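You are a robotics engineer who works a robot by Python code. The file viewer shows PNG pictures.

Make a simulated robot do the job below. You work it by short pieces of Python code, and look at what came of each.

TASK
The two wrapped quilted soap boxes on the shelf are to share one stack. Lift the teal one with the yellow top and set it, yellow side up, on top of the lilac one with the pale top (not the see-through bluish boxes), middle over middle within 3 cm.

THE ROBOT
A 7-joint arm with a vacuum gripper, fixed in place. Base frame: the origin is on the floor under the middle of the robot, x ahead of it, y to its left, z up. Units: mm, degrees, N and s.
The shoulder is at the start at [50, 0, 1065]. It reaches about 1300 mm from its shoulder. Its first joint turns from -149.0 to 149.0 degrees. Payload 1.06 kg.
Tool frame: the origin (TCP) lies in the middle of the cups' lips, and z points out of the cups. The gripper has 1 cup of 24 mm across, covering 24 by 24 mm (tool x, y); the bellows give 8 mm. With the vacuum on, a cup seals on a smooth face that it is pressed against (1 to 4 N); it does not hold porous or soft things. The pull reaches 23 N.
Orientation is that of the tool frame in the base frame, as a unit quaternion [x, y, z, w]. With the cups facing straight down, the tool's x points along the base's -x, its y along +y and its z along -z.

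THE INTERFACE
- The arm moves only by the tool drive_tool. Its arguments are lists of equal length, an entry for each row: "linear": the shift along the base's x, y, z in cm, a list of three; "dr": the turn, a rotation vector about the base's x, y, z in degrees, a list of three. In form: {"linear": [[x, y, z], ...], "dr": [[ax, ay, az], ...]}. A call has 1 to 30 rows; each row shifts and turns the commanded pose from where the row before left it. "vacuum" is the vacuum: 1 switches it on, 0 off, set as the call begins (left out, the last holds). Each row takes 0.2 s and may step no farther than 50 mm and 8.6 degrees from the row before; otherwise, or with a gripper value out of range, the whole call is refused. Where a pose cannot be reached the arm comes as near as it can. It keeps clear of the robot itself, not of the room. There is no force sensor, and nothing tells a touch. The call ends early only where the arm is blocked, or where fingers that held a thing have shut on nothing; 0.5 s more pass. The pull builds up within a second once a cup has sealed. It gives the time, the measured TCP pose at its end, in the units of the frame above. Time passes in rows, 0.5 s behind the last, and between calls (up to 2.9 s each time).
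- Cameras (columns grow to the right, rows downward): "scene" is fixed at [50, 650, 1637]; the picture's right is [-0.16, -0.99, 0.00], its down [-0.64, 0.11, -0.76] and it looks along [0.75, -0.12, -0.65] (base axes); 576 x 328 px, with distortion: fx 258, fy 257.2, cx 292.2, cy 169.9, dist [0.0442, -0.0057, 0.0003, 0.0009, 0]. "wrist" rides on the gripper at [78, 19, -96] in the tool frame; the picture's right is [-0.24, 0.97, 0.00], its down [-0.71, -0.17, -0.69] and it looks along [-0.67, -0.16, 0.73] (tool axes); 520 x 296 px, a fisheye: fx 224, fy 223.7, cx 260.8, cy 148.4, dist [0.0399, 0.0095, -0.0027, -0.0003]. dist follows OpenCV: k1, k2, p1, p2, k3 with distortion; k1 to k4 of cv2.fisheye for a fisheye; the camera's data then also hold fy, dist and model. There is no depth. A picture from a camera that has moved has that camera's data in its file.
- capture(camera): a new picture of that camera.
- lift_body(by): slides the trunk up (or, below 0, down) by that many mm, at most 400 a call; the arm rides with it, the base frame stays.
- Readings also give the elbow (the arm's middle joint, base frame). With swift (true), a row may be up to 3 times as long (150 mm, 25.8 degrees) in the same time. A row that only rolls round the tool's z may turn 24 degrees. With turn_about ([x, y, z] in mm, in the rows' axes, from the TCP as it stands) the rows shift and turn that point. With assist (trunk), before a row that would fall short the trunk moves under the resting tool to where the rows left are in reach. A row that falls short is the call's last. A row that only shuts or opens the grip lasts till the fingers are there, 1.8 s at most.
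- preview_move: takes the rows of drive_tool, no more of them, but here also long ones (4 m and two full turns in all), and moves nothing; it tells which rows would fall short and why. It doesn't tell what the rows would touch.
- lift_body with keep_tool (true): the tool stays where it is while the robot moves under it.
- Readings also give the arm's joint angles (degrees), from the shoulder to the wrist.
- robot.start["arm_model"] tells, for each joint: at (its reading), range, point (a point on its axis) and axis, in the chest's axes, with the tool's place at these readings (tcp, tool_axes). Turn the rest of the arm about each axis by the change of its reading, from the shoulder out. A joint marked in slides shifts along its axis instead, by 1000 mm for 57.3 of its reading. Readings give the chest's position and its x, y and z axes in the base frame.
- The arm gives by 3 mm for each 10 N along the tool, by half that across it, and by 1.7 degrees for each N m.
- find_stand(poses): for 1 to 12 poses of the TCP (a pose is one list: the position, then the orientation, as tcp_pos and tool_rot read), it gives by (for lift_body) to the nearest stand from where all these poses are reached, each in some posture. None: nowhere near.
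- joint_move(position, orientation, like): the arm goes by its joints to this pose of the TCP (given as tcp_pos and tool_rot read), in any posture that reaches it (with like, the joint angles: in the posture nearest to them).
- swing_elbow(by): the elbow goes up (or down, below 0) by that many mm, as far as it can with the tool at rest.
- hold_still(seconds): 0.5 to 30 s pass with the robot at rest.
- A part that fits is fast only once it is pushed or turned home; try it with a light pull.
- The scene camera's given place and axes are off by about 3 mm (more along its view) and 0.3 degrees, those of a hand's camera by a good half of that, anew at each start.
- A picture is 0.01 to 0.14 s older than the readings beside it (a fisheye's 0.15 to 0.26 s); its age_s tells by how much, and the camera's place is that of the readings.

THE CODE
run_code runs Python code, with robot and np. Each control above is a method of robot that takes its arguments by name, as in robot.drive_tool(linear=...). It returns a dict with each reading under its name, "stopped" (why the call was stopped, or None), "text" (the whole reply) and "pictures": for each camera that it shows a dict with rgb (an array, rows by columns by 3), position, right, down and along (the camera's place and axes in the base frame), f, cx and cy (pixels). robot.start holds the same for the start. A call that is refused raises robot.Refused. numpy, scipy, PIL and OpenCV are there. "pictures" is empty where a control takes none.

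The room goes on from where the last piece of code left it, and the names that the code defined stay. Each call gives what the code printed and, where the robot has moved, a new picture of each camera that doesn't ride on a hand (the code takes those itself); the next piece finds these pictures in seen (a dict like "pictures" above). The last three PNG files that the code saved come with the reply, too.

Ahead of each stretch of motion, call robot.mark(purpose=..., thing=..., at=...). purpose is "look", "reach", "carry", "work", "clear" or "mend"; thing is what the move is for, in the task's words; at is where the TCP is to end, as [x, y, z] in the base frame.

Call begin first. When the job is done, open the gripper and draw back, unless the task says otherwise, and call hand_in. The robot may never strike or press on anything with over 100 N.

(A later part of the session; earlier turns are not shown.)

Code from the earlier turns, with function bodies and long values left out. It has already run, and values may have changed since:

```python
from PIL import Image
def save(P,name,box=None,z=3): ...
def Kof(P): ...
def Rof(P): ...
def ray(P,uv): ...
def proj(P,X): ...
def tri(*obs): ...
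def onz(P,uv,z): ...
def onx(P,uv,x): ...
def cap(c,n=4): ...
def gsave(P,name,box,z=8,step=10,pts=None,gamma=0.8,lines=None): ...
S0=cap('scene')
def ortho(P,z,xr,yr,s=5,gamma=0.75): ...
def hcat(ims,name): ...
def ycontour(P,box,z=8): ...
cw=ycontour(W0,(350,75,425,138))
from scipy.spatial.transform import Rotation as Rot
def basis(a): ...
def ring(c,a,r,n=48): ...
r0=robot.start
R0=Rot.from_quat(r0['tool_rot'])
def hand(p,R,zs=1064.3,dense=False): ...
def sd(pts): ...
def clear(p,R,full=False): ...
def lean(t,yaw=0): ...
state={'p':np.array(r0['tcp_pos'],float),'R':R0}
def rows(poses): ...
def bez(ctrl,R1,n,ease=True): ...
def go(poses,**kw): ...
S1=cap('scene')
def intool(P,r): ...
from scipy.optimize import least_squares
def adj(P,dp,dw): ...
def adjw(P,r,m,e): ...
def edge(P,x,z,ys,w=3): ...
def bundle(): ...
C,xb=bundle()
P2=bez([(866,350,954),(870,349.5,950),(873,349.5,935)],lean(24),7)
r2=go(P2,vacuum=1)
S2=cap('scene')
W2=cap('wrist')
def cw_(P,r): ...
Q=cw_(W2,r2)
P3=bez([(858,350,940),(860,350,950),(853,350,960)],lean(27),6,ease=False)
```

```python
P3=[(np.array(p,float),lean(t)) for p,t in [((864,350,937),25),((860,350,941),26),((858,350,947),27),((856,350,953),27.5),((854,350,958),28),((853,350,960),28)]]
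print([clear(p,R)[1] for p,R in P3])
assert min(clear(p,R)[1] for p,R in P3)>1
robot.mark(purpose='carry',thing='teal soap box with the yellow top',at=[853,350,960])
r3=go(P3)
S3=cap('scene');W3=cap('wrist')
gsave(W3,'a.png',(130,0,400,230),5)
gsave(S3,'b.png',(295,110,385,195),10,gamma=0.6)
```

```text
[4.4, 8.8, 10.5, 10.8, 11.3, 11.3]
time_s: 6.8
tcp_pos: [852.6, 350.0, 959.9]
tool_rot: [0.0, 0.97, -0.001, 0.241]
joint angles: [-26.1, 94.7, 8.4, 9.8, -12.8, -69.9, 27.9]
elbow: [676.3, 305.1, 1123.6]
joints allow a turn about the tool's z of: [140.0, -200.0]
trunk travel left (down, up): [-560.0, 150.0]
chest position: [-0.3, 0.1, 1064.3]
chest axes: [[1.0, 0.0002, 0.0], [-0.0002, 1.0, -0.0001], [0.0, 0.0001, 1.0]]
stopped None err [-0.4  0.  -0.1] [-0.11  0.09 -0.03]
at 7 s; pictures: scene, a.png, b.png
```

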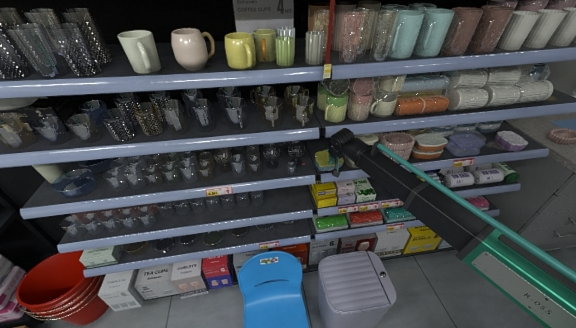

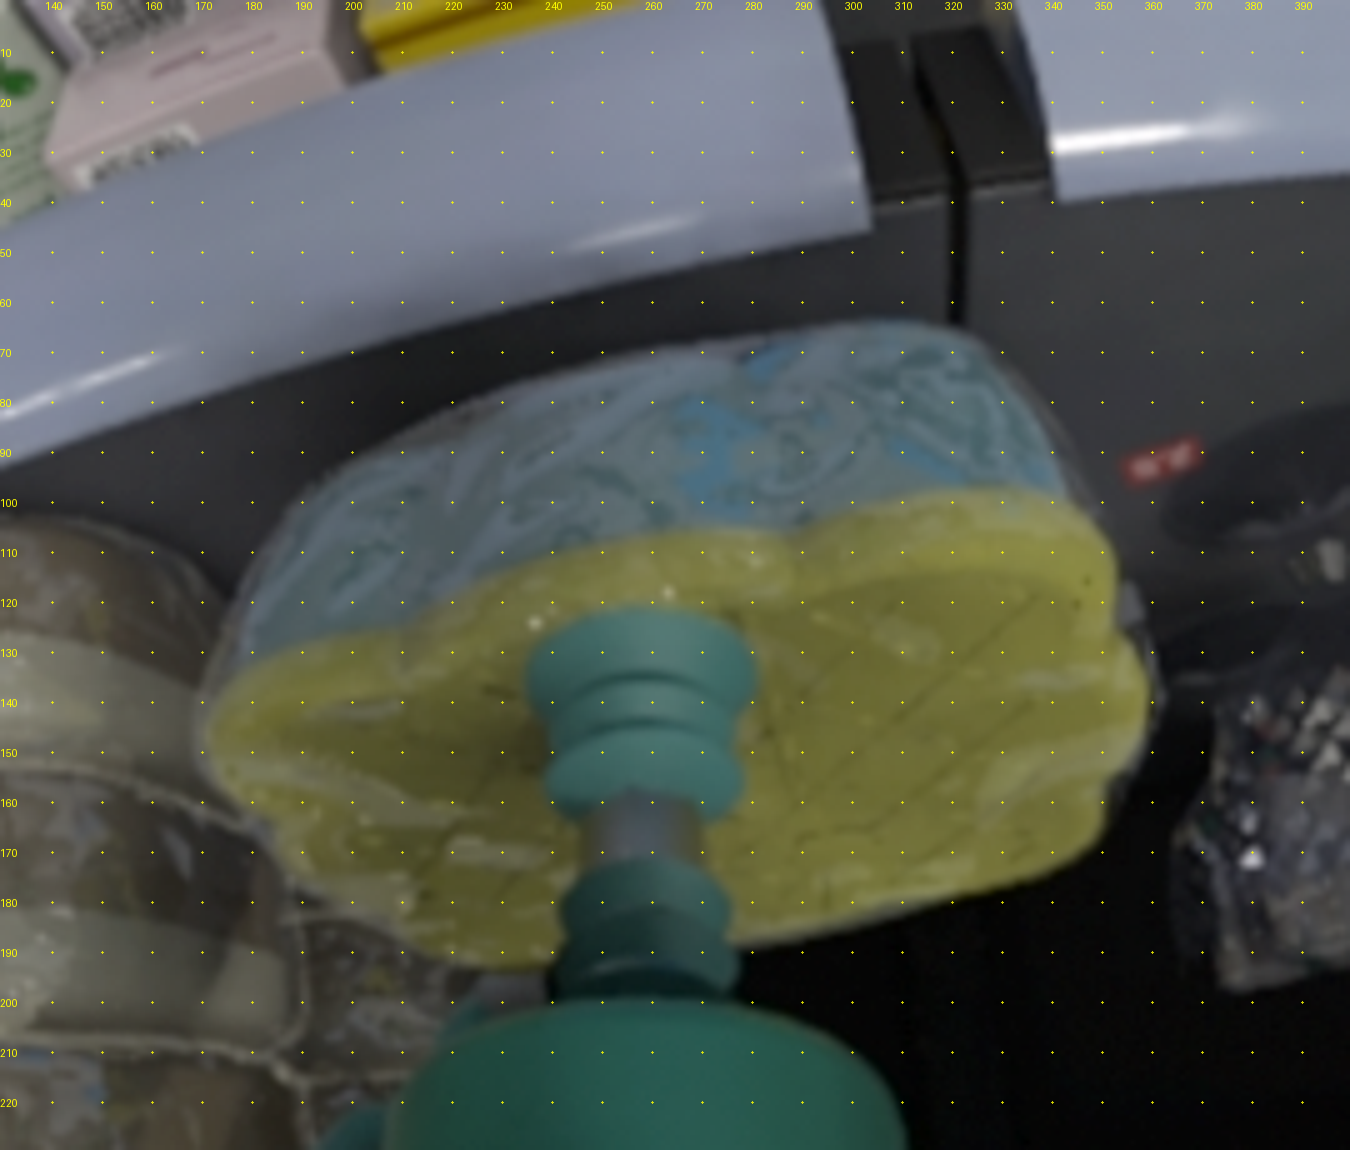

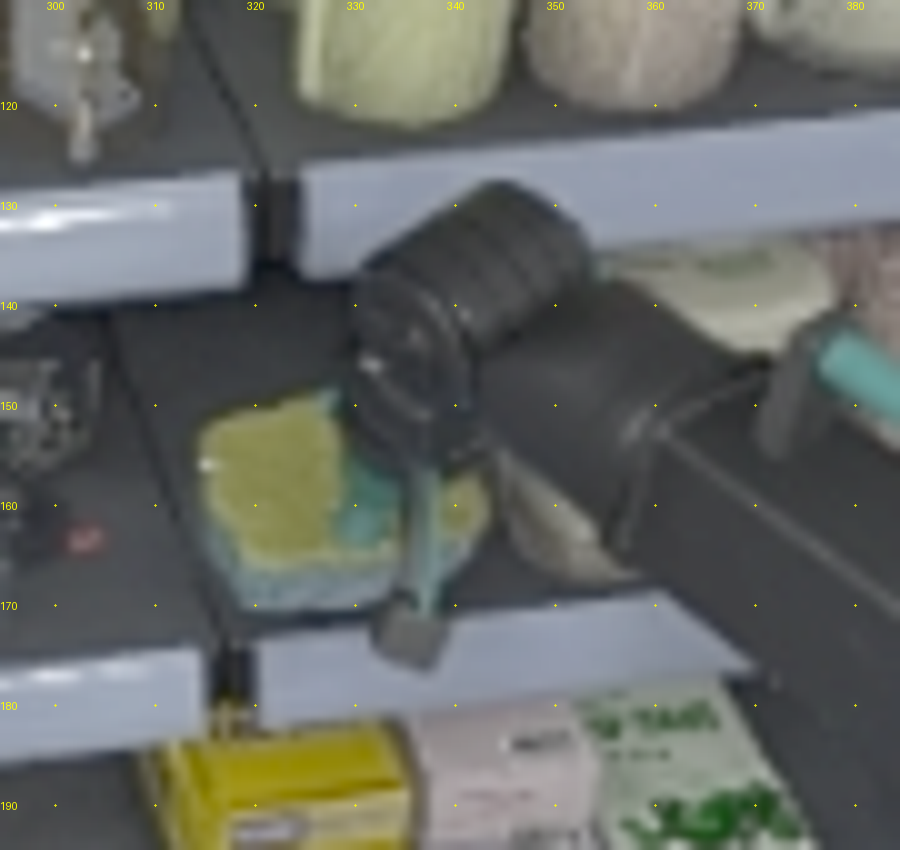

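```python
hcat([ortho(P,939,(820,1020),(-640,-440),4) for P in (C['S'],C['W0'])],'c.png')
# box outline model (yellow rim) from the first wrist view
from scipy.spatial import cKDTree, ConvexHull
o=onz(C['W0'],cw,937)[:,:2];cen=(o.max(0)+o.min(0))/2;print('teal centre',cen)
Q3=cw_(W3,r3)
def boxT(x,P):  # x: top centre xyz, rotvec deg
    return Rot.from_rotvec(np.radians(x[3:])).apply(P)+x[:3]
# notches and lobes of the top, in the teal's first pose
mod=np.array([(858,370),(862,327),(880,406),(908,408),(887,296),(934,376)],float)
mod=np.c_[mod-(897,350.5),np.zeros(len(mod))]
uv=np.array([(289,118),(213,137),(352,126),(351,156),(186,165),(307,181)],float)
f=lambda x:(proj(Q3,boxT(x,mod))-uv).ravel()
s=least_squares(f,[882,350,972,0,-17,0]);print(s.x.round(1),s.fun.round(1))
d=np.abs(S0['rgb'].astype(float)-S1['rgb']).max(2)
gsave({'rgb':np.dstack([np.clip(d*8,0,255).astype(np.uint8)]*3)},'a.png',(380,60,460,145),10,lines=[proj(C['S'],q) for v in hand(r0['tcp_pos'],R0).values() for q in v])
print('front of goods',[onz(C['S'],u,895).round() for u in [(358,167),(392,164),(427,158.5),(465,156),(514,151)]])
for t,x in ((28,850),(30,855),(31,857),(32,860),(34,864)):print(t,x,clear((x,-542,978),lean(t),True))
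```

```text
teal centre [896.8113318  352.35209796]
[ 8.814e+02  3.486e+02  9.674e+02 -1.000e+00 -1.670e+01 -5.000e-01] [-0.5 -2.3  0.2 -0.9  0.1  4.  -0.4 -1.2  0.   1.9  0.8 -1.3]
front of goods [array([874., 211., 895.]), array([868.,  54., 895.]), array([ 879., -120.,  895.]), array([ 867., -299.,  895.]), array([ 863., -541.,  895.])]
28 850 {'cup': 96.5, 'stem': 68.4, 'green': 29.1, 'flange': 14.5, 'motor': 9.3, 'wrist': 48.2, 'roll': 91.1}
30 855 {'cup': 96.4, 'stem': 69.0, 'green': 29.3, 'flange': 14.0, 'motor': 8.6, 'wrist': 47.7, 'roll': 91.3}
31 857 {'cup': 96.4, 'stem': 69.3, 'green': 29.7, 'flange': 14.2, 'motor': 8.7, 'wrist': 47.9, 'roll': 91.9}
32 860 {'cup': 96.4, 'stem': 69.7, 'green': 29.8, 'flange': 13.6, 'motor': 7.9, 'wrist': 47.2, 'roll': 91.4}
34 864 {'cup': 96.4, 'stem': 70.4, 'green': 30.7, 'flange': 14.2, 'motor': 8.1, 'wrist': 47.4, 'roll': 92.4}
at 7 s; pictures: c.png, a.png
```

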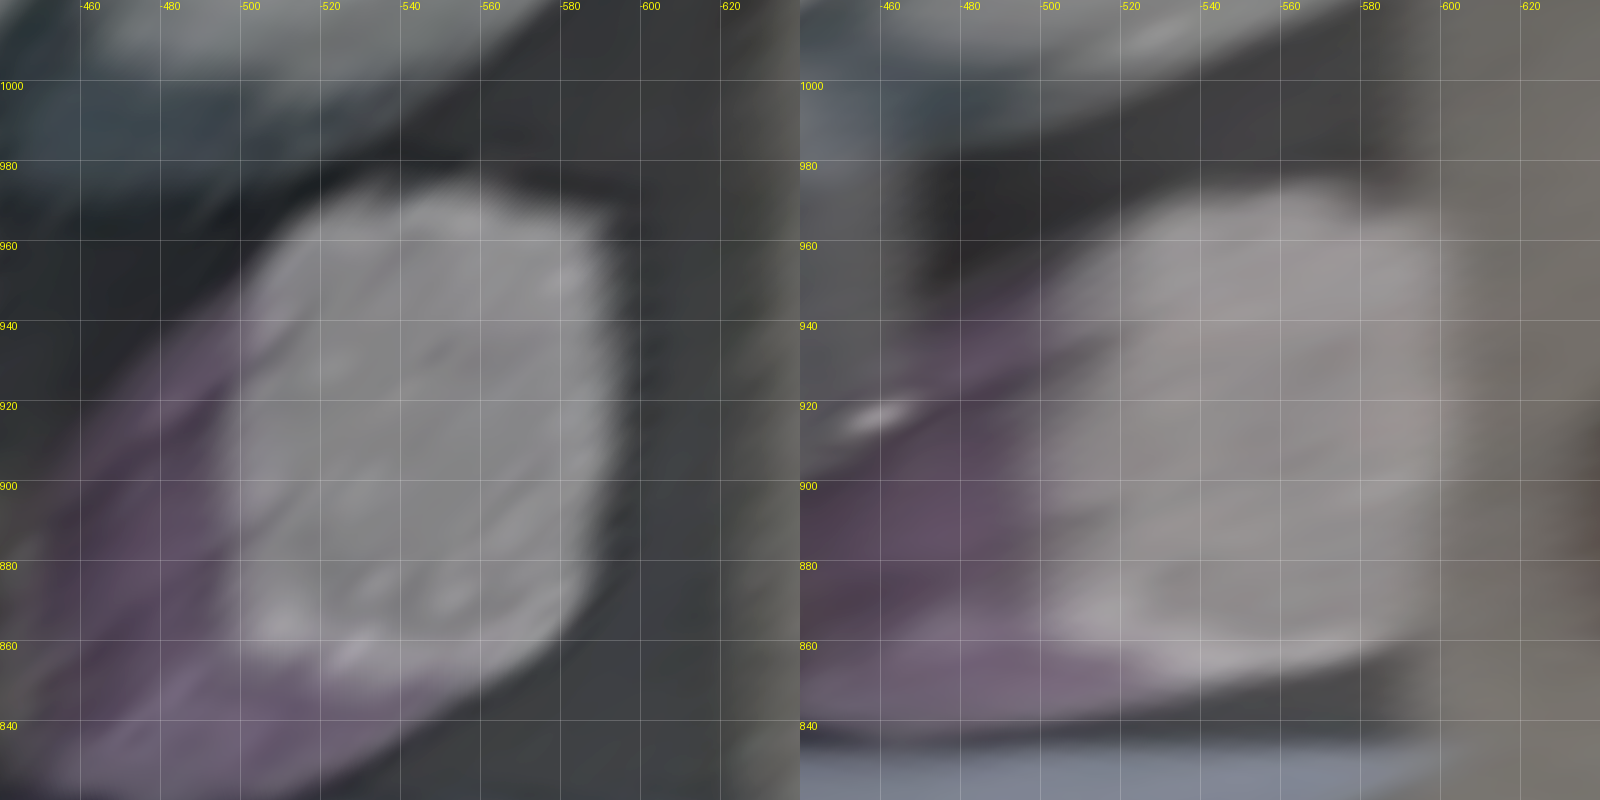

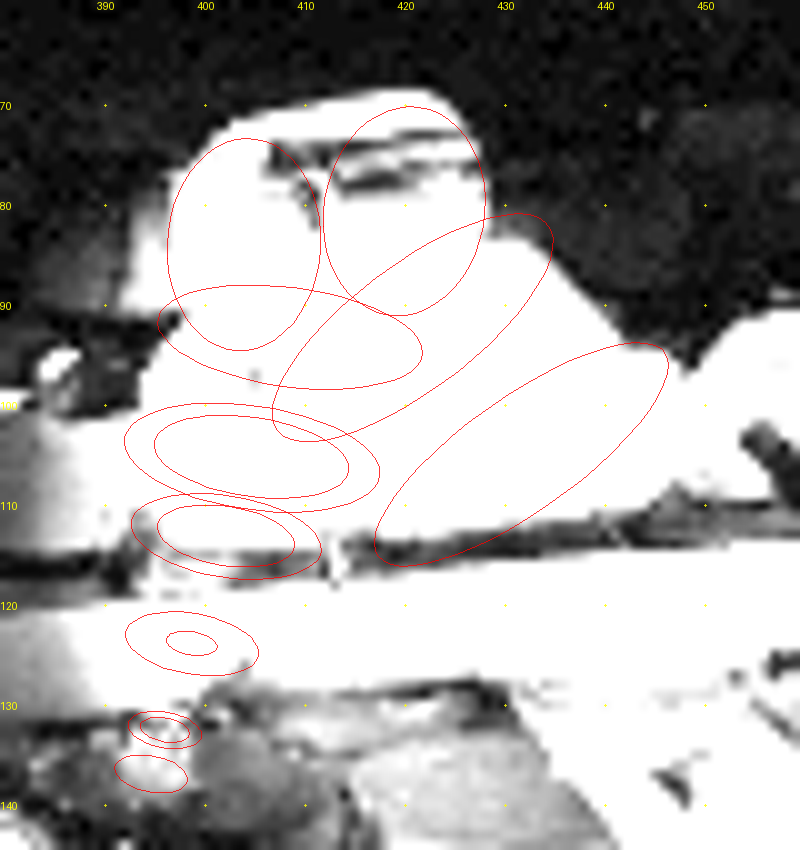

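```python
from scipy.interpolate import BSpline
R3=Rot.from_quat(r3['tool_rot']);t3=np.array(r3['tcp_pos'])
rim=o[::25]-(897,351.5)
bm=np.vstack([np.c_[rim,np.zeros(len(rim))],np.c_[rim*.85,np.full(len(rim),-45.)]])
bt=R3.inv().apply(boxT(np.array([881.5,349.5,970,0,-16.7,0]),bm)-t3)
def spline(ctrl,R1,n,ramp=4):
    Cc=np.array([state['p']]+ctrl,float);k=3;m=len(Cc)
    sp=BSpline(np.r_[[0]*k,np.linspace(0,1,m-k+1),[1]*k],Cc,k)(np.linspace(0,1,3000))
    s=np.r_[0,np.cumsum(np.linalg.norm(np.diff(sp,axis=0),axis=1))]
    v=np.minimum(1,np.minimum(np.arange(1,n+1),np.arange(n,0,-1))/(ramp+1));u=np.cumsum(v)/v.sum()
    rv=(R1*state['R'].inv()).as_rotvec()
    return [(np.array([np.interp(a*s[-1],s,sp[:,j]) for j in range(3)]),Rot.from_rotvec(rv*a)*state['R']) for a in u]
P4=spline([(790,356,975),(738,350,985),(738,230,990),(738,-100,998),(738,-430,1003),(742,-546,1003),(790,-546,1001),(828,-546,997)],lean(30),30,ramp=5)
prev=state['p']
for p,R in P4:
    b=R.apply(bt)+p
    dg=np.hypot(np.maximum(848-b[:,0],0),np.maximum(np.maximum(b[:,1]-282,-445-b[:,1]),0)).min()
    print(p.round(),round(np.linalg.norm(p-prev)),clear(p,R),'goods',dg.round(),'low',b[:,2].min().round());prev=p
L,D=rows(P4);print(robot.preview_move(linear=L,dr=D)['text'])
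print('cream left side',onx(C['W1'],(190,160),900),onx(C['W1'],(194,205),900),onx(C['S'],(344.7,157),900))
print('bluish right side',onz(C['S'],(486,139),985),onz(C['S'],(485,143),965),onz(C['W0'],(59,178),985))
```

```text
[846. 351. 962.] 7 ('motor', 16.6) goods 10.0 low 918.0
[833. 352. 965.] 14 ('motor', 27.8) goods 11.0 low 921.0
[812. 353. 970.] 21 ('motor', 47.5) goods 12.0 low 926.0
[785. 351. 976.] 28 ('flange', 74.2) goods 19.0 low 932.0
[754. 336. 982.] 34 ('flange', 101.7) goods 24.0 low 939.0
[741. 297. 987.] 42 ('flange', 114.5) goods 29.0 low 943.0
[738. 255. 989.] 42 ('green', 116.4) goods 32.0 low 945.0
[738. 213. 990.] 42 ('green', 116.2) goods 32.0 low 946.0
[738. 171. 991.] 42 ('green', 115.8) goods 32.0 low 947.0
[738. 129. 992.] 42 ('green', 115.4) goods 32.0 low 949.0
[738.  87. 993.] 42 ('green', 115.0) goods 32.0 low 950.0
[738.  44. 994.] 42 ('green', 114.7) goods 32.0 low 951.0
[738.   2. 995.] 42 ('green', 114.4) goods 32.0 low 952.0
[738. -40. 996.] 42 ('green', 114.1) goods 32.0 low 953.0
[738. -82. 997.] 42 ('green', 113.9) goods 32.0 low 953.0
[ 738. -124.  998.] 42 ('green', 113.6) goods 32.0 low 954.0
[ 738. -167.  999.] 42 ('green', 113.4) goods 32.0 low 955.0
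[ 738. -209.  999.] 42 ('green', 113.2) goods 32.0 low 956.0
[ 738. -251. 1000.] 42 ('green', 113.0) goods 32.0 low 956.0
[ 738. -293. 1001.] 42 ('green', 112.7) goods 32.0 low 957.0
[ 738. -335. 1001.] 42 ('green', 112.5) goods 31.0 low 958.0
[ 739. -377. 1002.] 42 ('green', 112.1) goods 31.0 low 958.0
[ 739. -420. 1002.] 42 ('green', 111.7) goods 31.0 low 959.0
[ 740. -462. 1003.] 42 ('green', 110.5) goods 31.0 low 959.0
[ 745. -504. 1003.] 42 ('green', 106.3) goods 36.0 low 959.0
[ 760. -534. 1002.] 34 ('green', 92.3) goods 47.0 low 959.0
[ 786. -544. 1001.] 28 ('green', 70.2) goods 44.0 low 957.0
[ 807. -546.  999.] 21 ('flange', 50.4) goods 42.0 low 955.0
[ 821. -546.  998.] 14 ('flange', 36.6) goods 41.0 low 954.0
[ 828. -546.  997.] 7 ('flange', 29.8) goods 41.0 low 953.0
every row is in reach
cream left side [900.         277.49320683 944.16280257] [900.         281.08735687 984.42758832] [900.         269.49143847 939.29460127]
bluish right side [ 862.63795579 -351.27148637  985.        ] [ 860.13525263 -355.2874584   965.        ] [ 876.24843801 -360.71550643  985.        ]
at 7 s; pictures: scene
```

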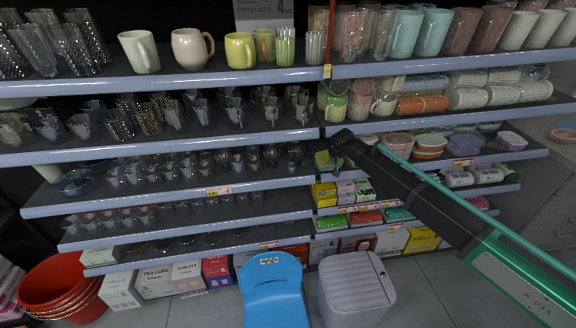

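```python
robot.mark(purpose='carry',thing='teal soap box with the yellow top',at=[857,-546,978])
r4=go(P4)
S4=cap('scene');W4=cap('wrist')
save(W4,'w.png')
def cs_(P): return adj(P,xb[:3],xb[3:6])
gsave(S4,'a.png',(465,85,576,175),11,gamma=0.6,lines=[proj(C['S'],q) for v in hand(r4['tcp_pos'],Rot.from_quat(r4['tool_rot'])).values() for q in v])
gsave(S4,'b.png',(465,85,576,175),11,gamma=0.6)
```

```text
time_s: 13.2
tcp_pos: [827.1, -546.1, 996.6]
tool_rot: [0.0, 0.966, 0.001, 0.258]
joint angles: [38.8, 96.4, 11.0, 12.0, 19.2, -73.3, -40.6]
elbow: [654.0, -484.2, 1152.5]
joints allow a turn about the tool's z of: [210.0, -130.0]
trunk travel left (down, up): [-560.0, 150.0]
chest position: [-0.4, -0.0, 1064.3]
chest axes: [[1.0, 0.0, 0.0001], [0.0, 1.0, 0.0001], [-0.0001, -0.0001, 1.0]]
stopped None err [-0.9 -0.1 -0.4] [0.11 0.09 0.03]
at 13 s; pictures: scene, w.png, a.png, b.png
```

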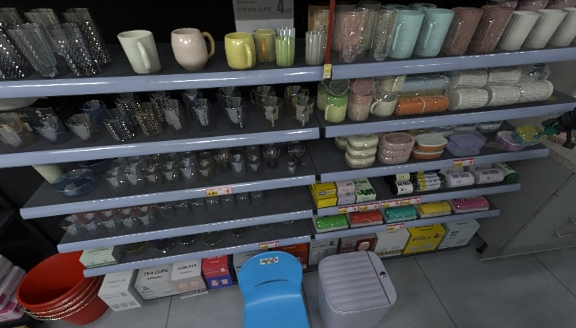

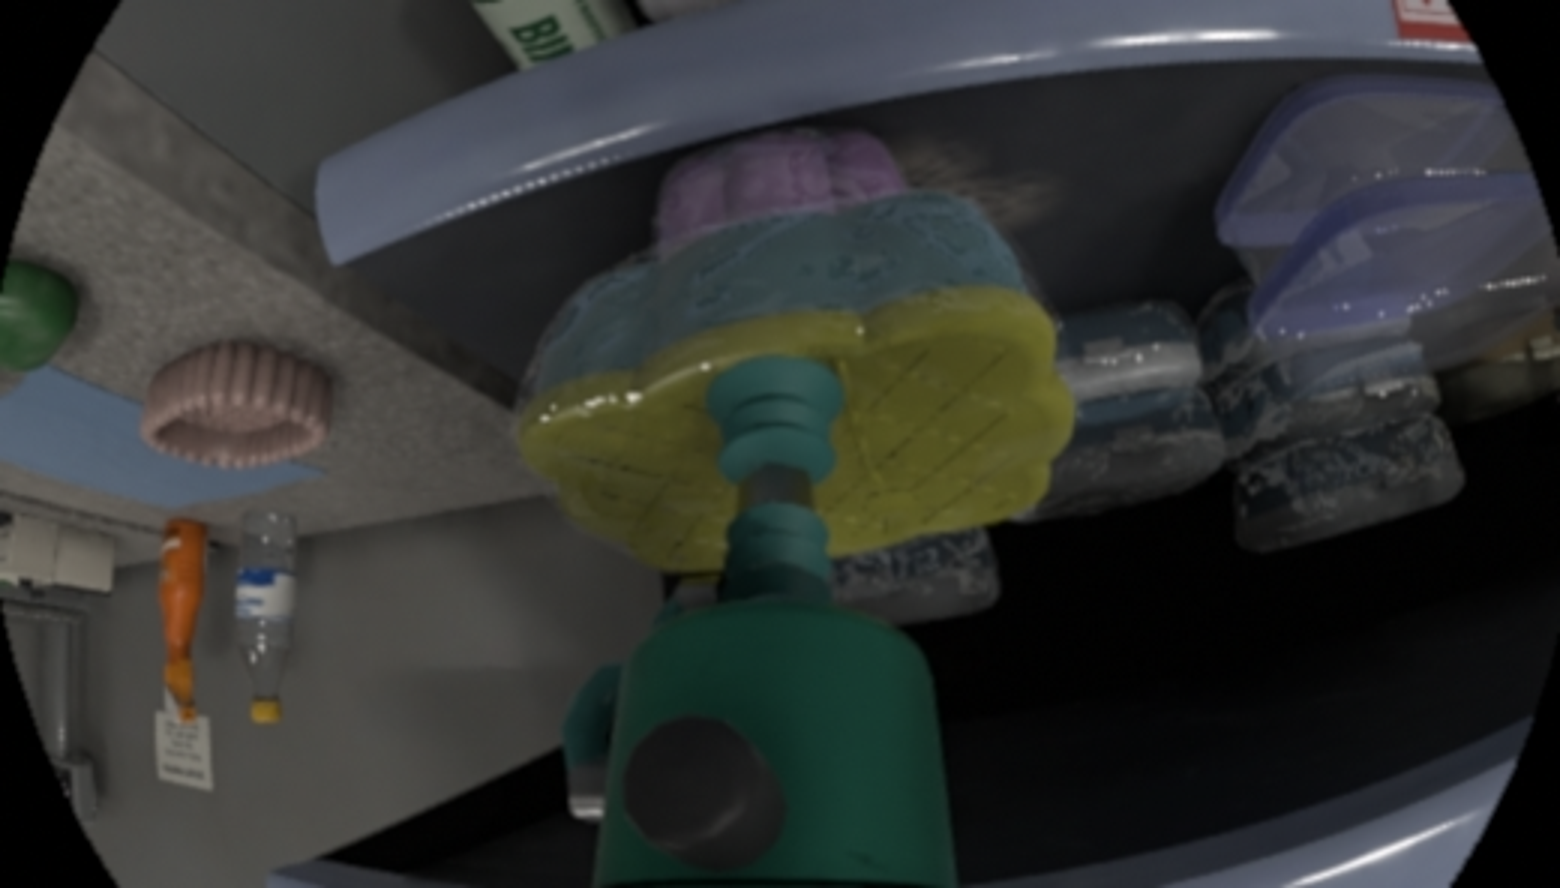

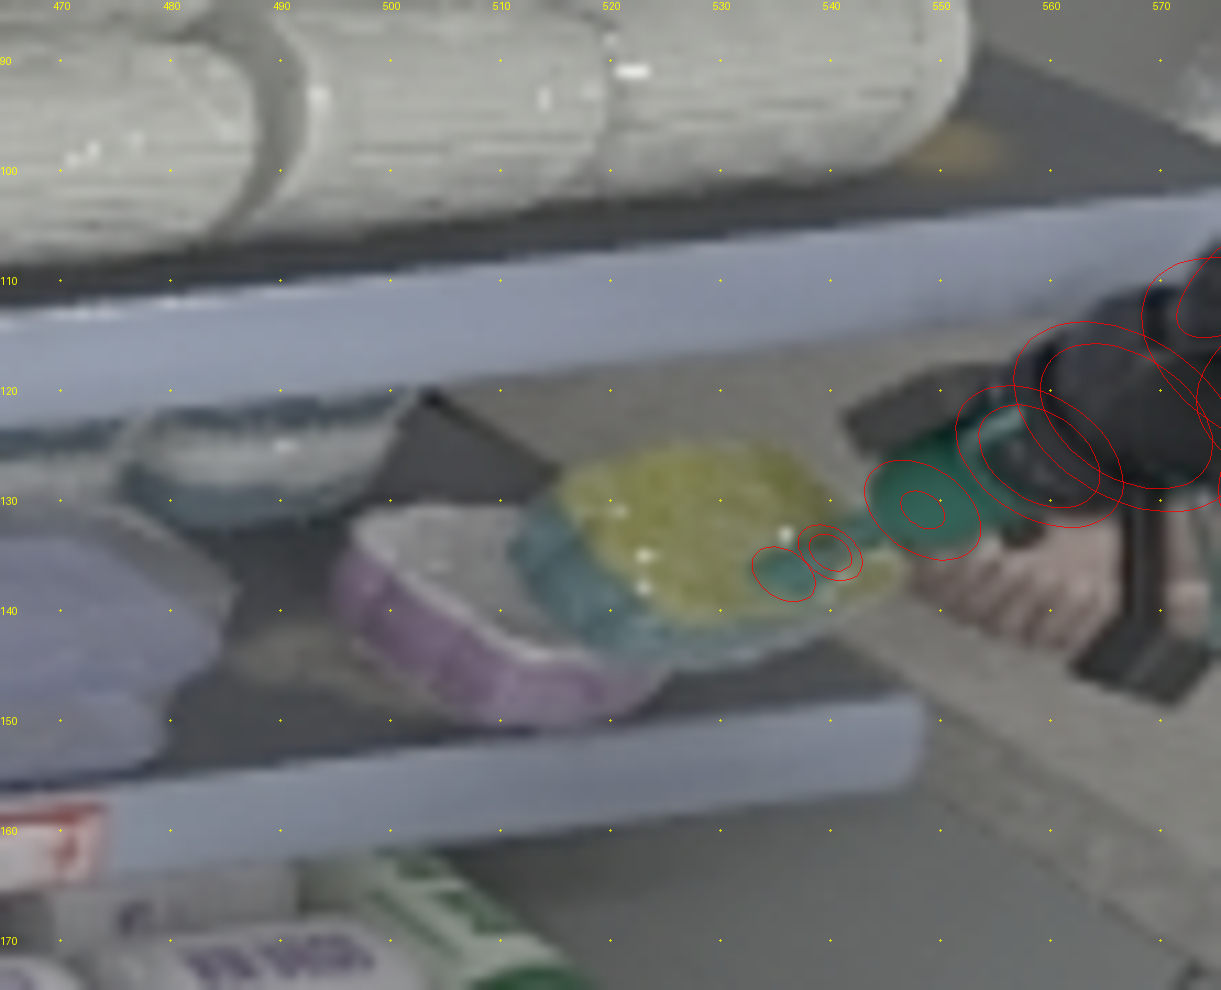

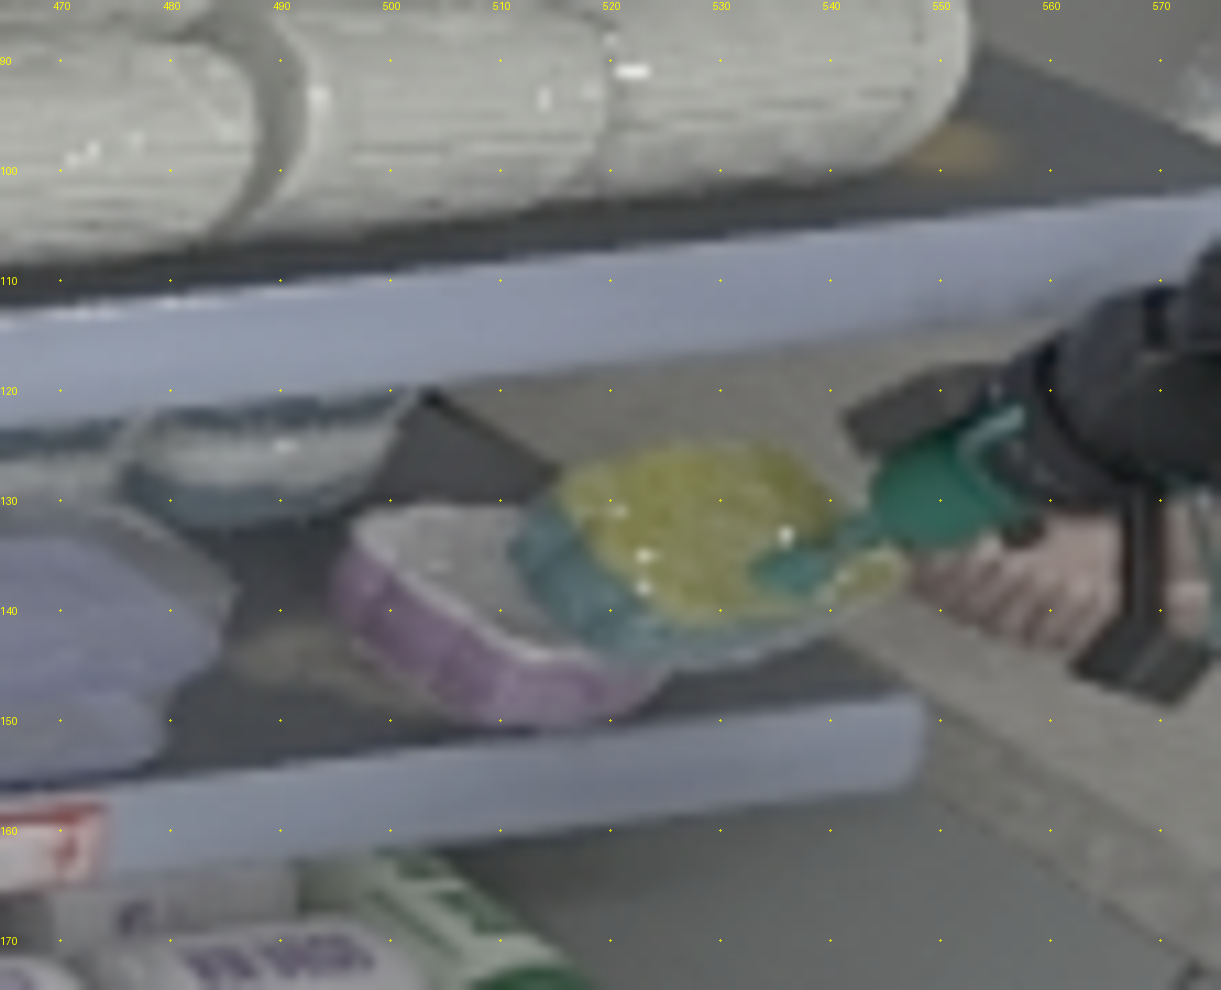

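```python
gsave(W4,'a.png',(60,200,520,296),3.5,gamma=0.6,step=20)
Q4=cw_(W4,r4);R4=Rot.from_quat(r4['tool_rot']);t4=np.array(r4['tcp_pos'])
def boxlines(x,y,z):
    import itertools
    V=list(itertools.product(x,y,z));return [np.array([a,b],float) for a,b in itertools.combinations(V,2) if sum(np.array(a)!=np.array(b))==1]
BL=boxlines((-42,-21),(-10,10),(-60,-105))
def crop(P,box,z,lines):
    gsave(P,'t.tmp.png',box,z,gamma=0.55,step=5,lines=lines);return Image.open('t.tmp.png').copy()
hcat([crop(S4,(535,105,576,140),20,[proj(C['S'],R4.apply(l)+t4) for l in BL]),crop(S0,(383,95,420,130),20,[proj(C['S'],R0.apply(l)+r0['tcp_pos']) for l in BL])],'b.png')
import os;os.remove('t.tmp.png')
gsave(W4,'c.png',(170,20,370,200),7,lines=[proj(Q4,[(857,y,897) for y in range(-700,-400,10)])])
for u in [(500,257),(440,280),(410,291),(500,244),(440,268),(380,287),(90,291)]:print(u,onz(Q4,u,1097).round(1))
print('block in wrist',proj(intool(W4,r4),np.vstack(BL)).round()[::3])
```

```text
(500, 257) [ 834.7 -410.5 1097. ]
(440, 280) [ 837.8 -455.8 1097. ]
(410, 291) [ 835.9 -476.3 1097. ]
(500, 244) [ 855.5 -389.4 1097. ]
(440, 268) [ 856.4 -444.5 1097. ]
(380, 287) [ 853.3 -488.6 1097. ]
(90, 291) [ 838.6 -703.9 1097. ]
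block in wrist [[263. 270.]
 [300. 267.]
 [264. 356.]
 [252. 360.]
 [300. 267.]
 [304. 359.]
 [253. 258.]
 [304. 359.]]
at 13 s; pictures: a.png, b.png, c.png
```

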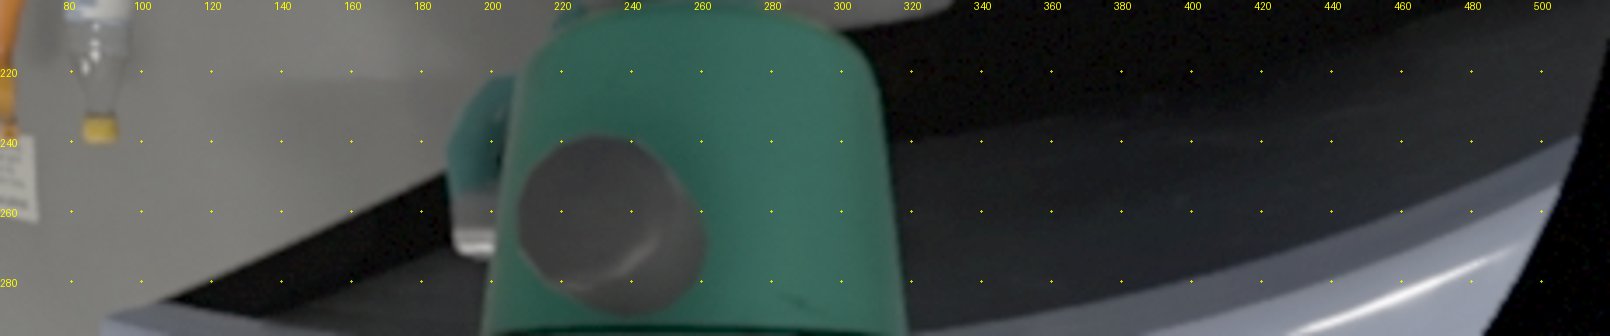

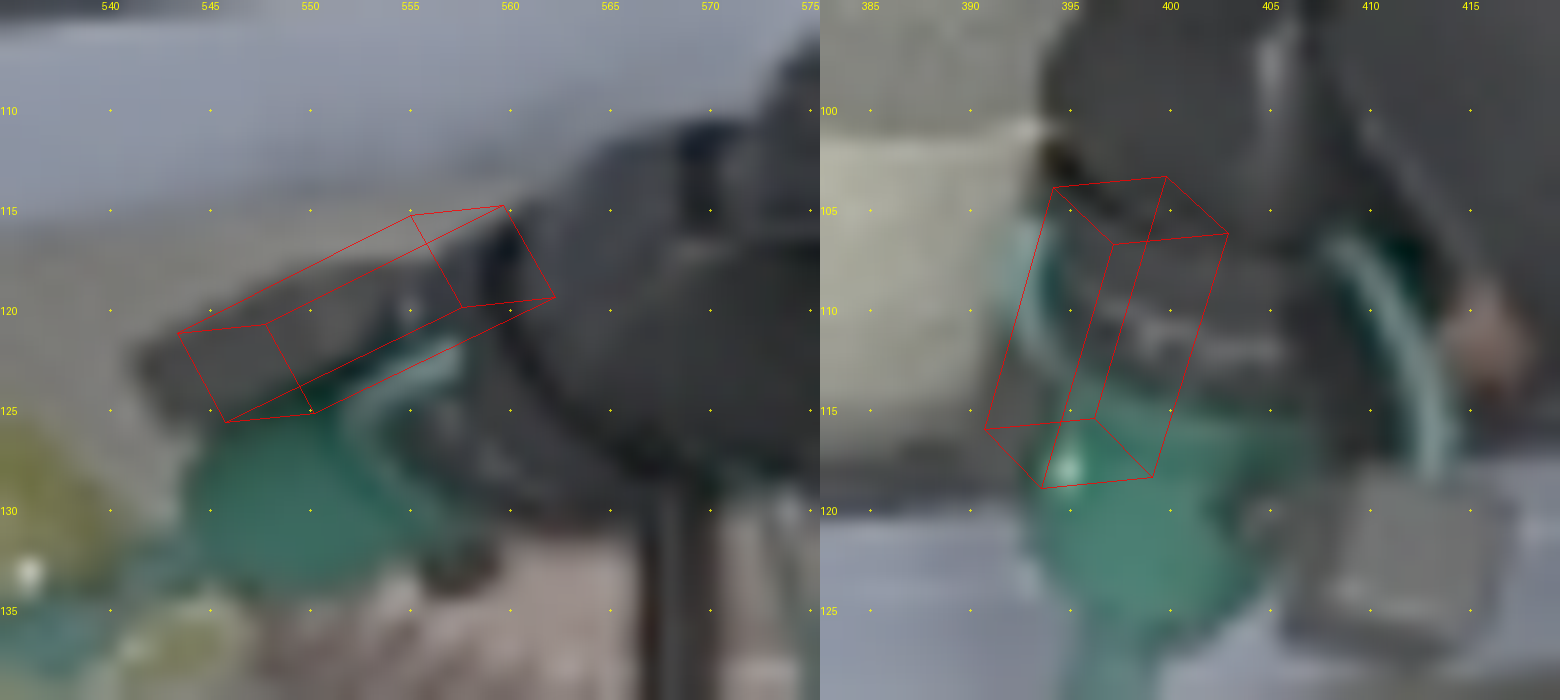

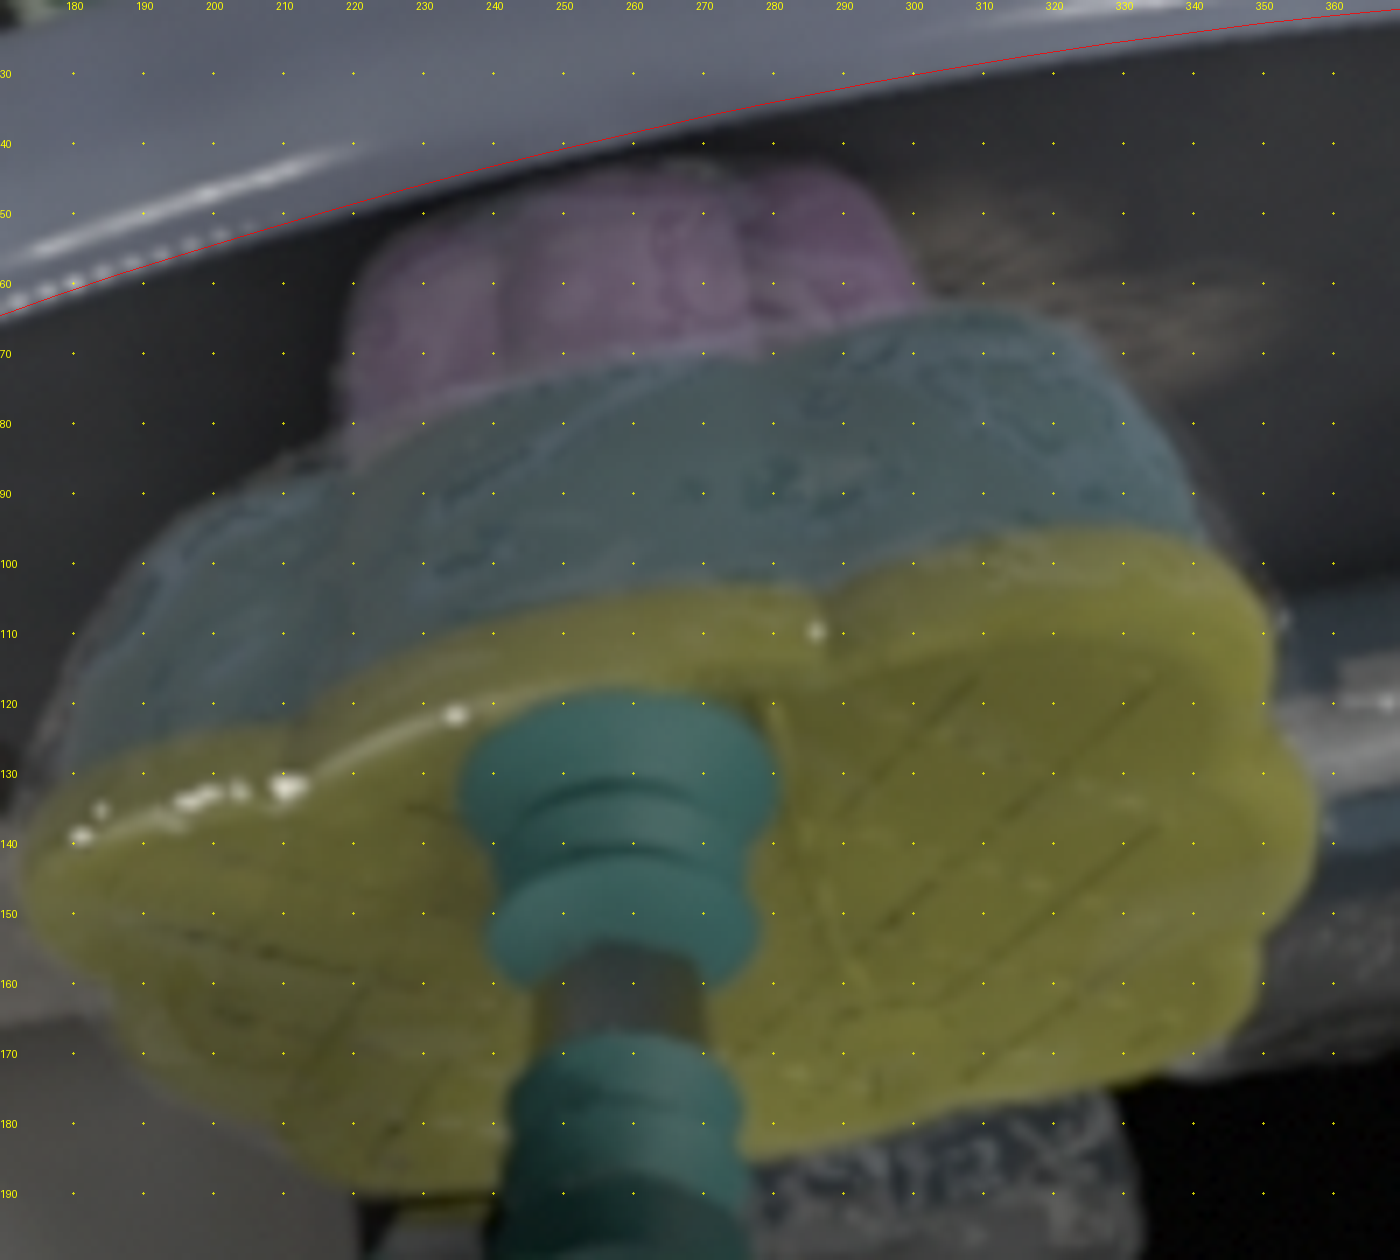

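```python
print('lilac sides',onx(Q4,(218,75),868).round(1),onx(Q4,(301,62),868).round(1),'notches',onx(Q4,(241,66),859).round(1),onx(Q4,(276.5,58),859).round(1))
BLK=np.array([(x,0,z) for x in np.linspace(-44,-21,6) for z in np.linspace(-52,-90,10)])
def clear2(p,R):
    c=clear(p,R,True);c['block']=round(float(sd(R.apply(BLK)+p).min()),1);return min(c.items(),key=lambda kv:kv[1])
P5=bez([(850,-546,992),(858,-546,990),(860,-546,982)],lean(32.5),9)
for p,R in P5:print(p.round(1),clear2(p,R),(R.apply(bt)+p)[:,2].min().round(1)-1.7)
L,D=rows(P5);print(robot.preview_move(linear=L,dr=D)['text'])
```

```text
lilac sides [ 868.  -583.5  917.5] [ 868.  -510.2  923.4] notches [ 859.  -559.7  921.4] [ 859.  -529.6  921.4]
[ 830.2 -546.   996.5] ('block', 11.4) 951.1999999999999
[ 835.7 -546.   995.2] ('block', 7.6) 949.9
[ 842.4 -546.   993.6] ('block', 3.3) 948.3
[ 848.8 -546.   991.7] ('block', 4.5) 946.5
[ 853.8 -546.   989.5] ('block', 6.7) 944.4
[ 857.1 -546.   987.2] ('block', 9.2) 942.0999999999999
[ 858.9 -546.   984.8] ('motor', 9.7) 939.6999999999999
[ 859.8 -546.   982.8] ('motor', 9.0) 937.8
[ 860. -546.  982.] ('motor', 8.9) 937.0
every row is in reach
at 13 s; pictures: scene
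```

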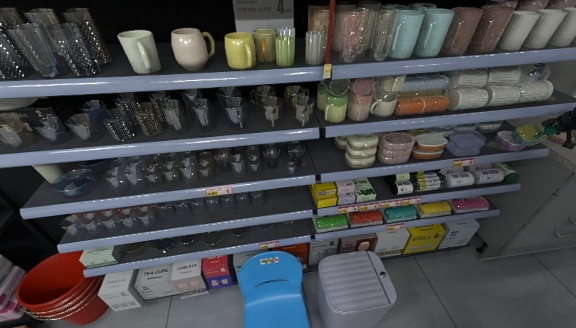

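```python
P5=[(np.array((x,-546.5,z),float),lean(t)) for x,z,t in [(831,994.5,30.1),(836,991,30.4),(843,989,30.9),(850,988.5,31.5),(856,988,32),(859,987,32.3),(860,985,32.3),(860,983,32.3),(860,982,32.3)]]
print([clear2(p,R) for p,R in P5])
assert min(clear2(p,R)[1] for p,R in P5)>6
robot.mark(purpose='carry',thing='teal soap box with the yellow top',at=[860,-546.5,982])
r5=go(P5)
S5=cap('scene');W5=cap('wrist')
gsave(W5,'c.png',(170,20,370,200),7)
gsave(S5,'b.png',(465,85,576,175),11,gamma=0.6)
```

```text
[('block', 11.7), ('block', 9.6), ('block', 7.4), ('block', 7.8), ('block', 8.4), ('block', 9.4), ('motor', 8.9), ('motor', 8.5), ('motor', 8.5)]
time_s: 15.1
tcp_pos: [859.5, -547.4, 986.9]
tool_rot: [0.0, 0.96, 0.001, 0.28]
joint angles: [37.8, 95.4, 11.5, 12.5, 20.7, -70.0, -40.6]
elbow: [680.7, -490.0, 1138.4]
joints allow a turn about the tool's z of: [210.0, -130.0]
trunk travel left (down, up): [-560.0, 150.0]
chest position: [-0.6, 0.4, 1065.3]
chest axes: [[1.0, -0.0001, 0.0009], [0.0001, 1.0, -0.0005], [-0.0009, 0.0005, 1.0]]
stopped None err [-0.5 -0.9  4.9] [ 0.11 -0.22  0.03]
at 15 s; pictures: scene, c.png, b.png
```

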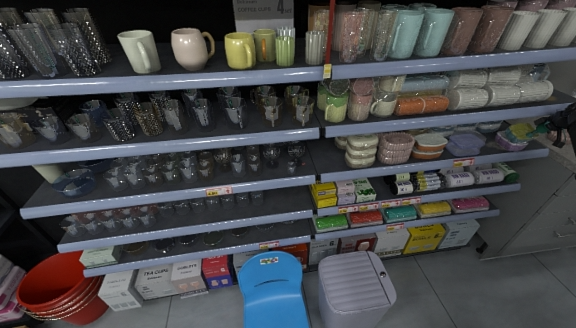

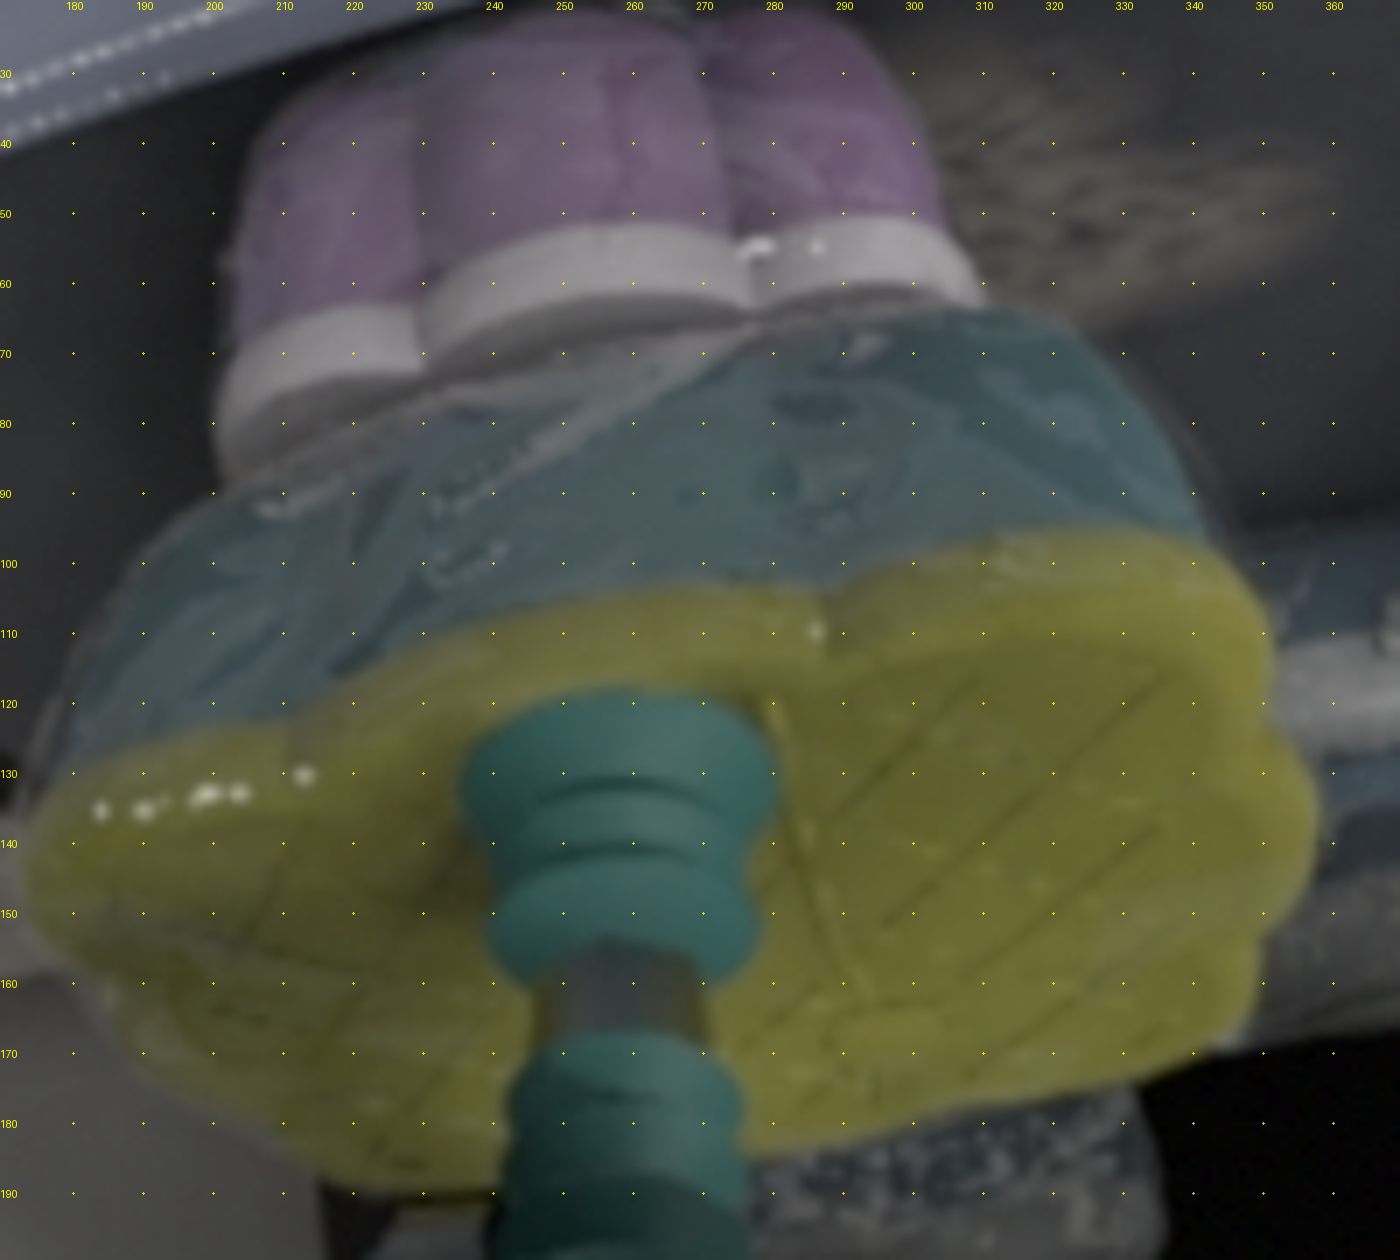

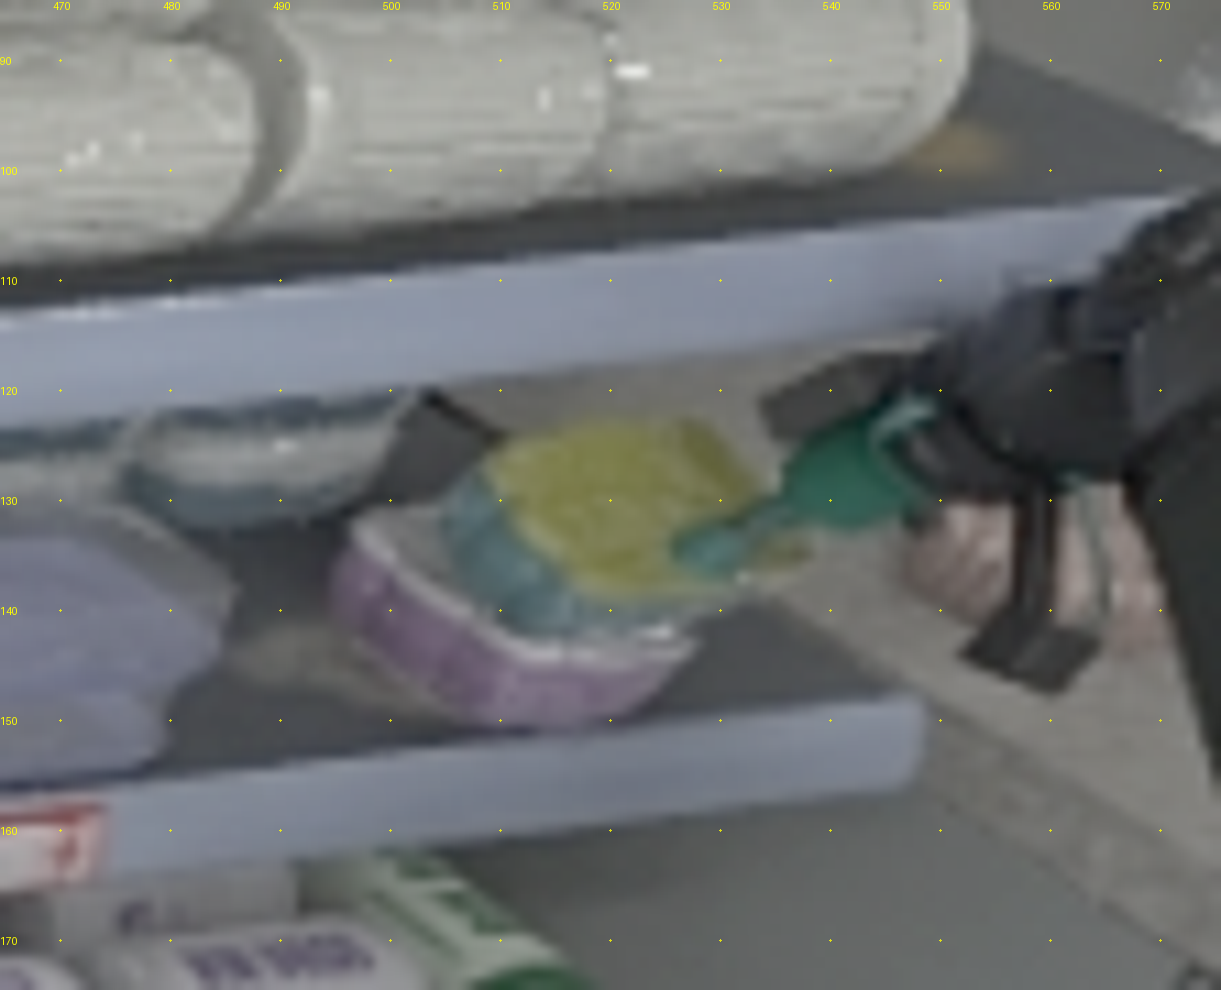

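```python
robot.mark(purpose='carry',thing='teal soap box with the yellow top',at=[860,-547,987])
go([(np.array((860,-546.8,986.8)),lean(32.3))])
robot.mark(purpose='clear',thing='teal soap box with the yellow top',at=[860,-547,987])
r6=go([(state['p'],state['R'])]*2,vacuum=0)
S6=cap('scene');W6=cap('wrist')
gsave(W6,'c.png',(170,20,370,200),6)
gsave(S6,'b.png',(465,85,576,175),10,gamma=0.6)
P7=[(np.array((x,-546.8,z),float),lean(t)) for x,z,t in [(858.5,988.5,32.3),(856,990,32.3),(852,991,32.3),(846,991.5,32.3),(836,992,32.3),(820,993,32.3),(798,995,32.3),(772,997,32.3),(750,999,32.3),(736,1000,32.3),(730,1000,32.3)]]
print([clear2(p,R) for p,R in P7])
```

```text
time_s: 15.6
tcp_pos: [859.8, -546.9, 986.3]
tool_rot: [-0.001, 0.96, 0.002, 0.279]
joint angles: [37.8, 95.5, 11.5, 12.5, 20.6, -70.2, -40.5]
elbow: [679.8, -486.4, 1141.4]
joints allow a turn about the tool's z of: [210.0, -130.0]
trunk travel left (down, up): [-560.0, 150.0]
chest position: [-0.1, -0.6, 1064.7]
chest axes: [[1.0, 0.0, 0.0001], [0.0, 1.0, 0.0], [-0.0001, 0.0, 1.0]]
stopped None err [-0.2 -0.1 -0.5] [ 0.19 -0.11  0.17]
time_s: 16.6
tcp_pos: [859.6, -545.9, 987.9]
tool_rot: [0.0, 0.96, 0.0, 0.278]
joint angles: [37.8, 95.5, 11.5, 12.5, 20.5, -70.2, -40.5]
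elbow: [679.8, -486.4, 1141.4]
joints allow a turn about the tool's z of: [210.0, -130.0]
trunk travel left (down, up): [-560.0, 150.0]
chest position: [-0.2, -0.6, 1064.9]
chest axes: [[1.0, 0.0, 0.0002], [0.0, 1.0, -0.0001], [-0.0002, 0.0001, 1.0]]
stopped None err [-0.4  0.9  1.1] [ 0. -0.  0.]
[('block', 7.9), ('block', 6.4), ('block', 5.4), ('block', 5.1), ('block', 12.1), ('block', 25.0), ('block', 42.5), ('block', 63.5), ('block', 82.6), ('block', 95.5), ('block', 101.2)]
at 17 s; pictures: scene, c.png, b.png
```

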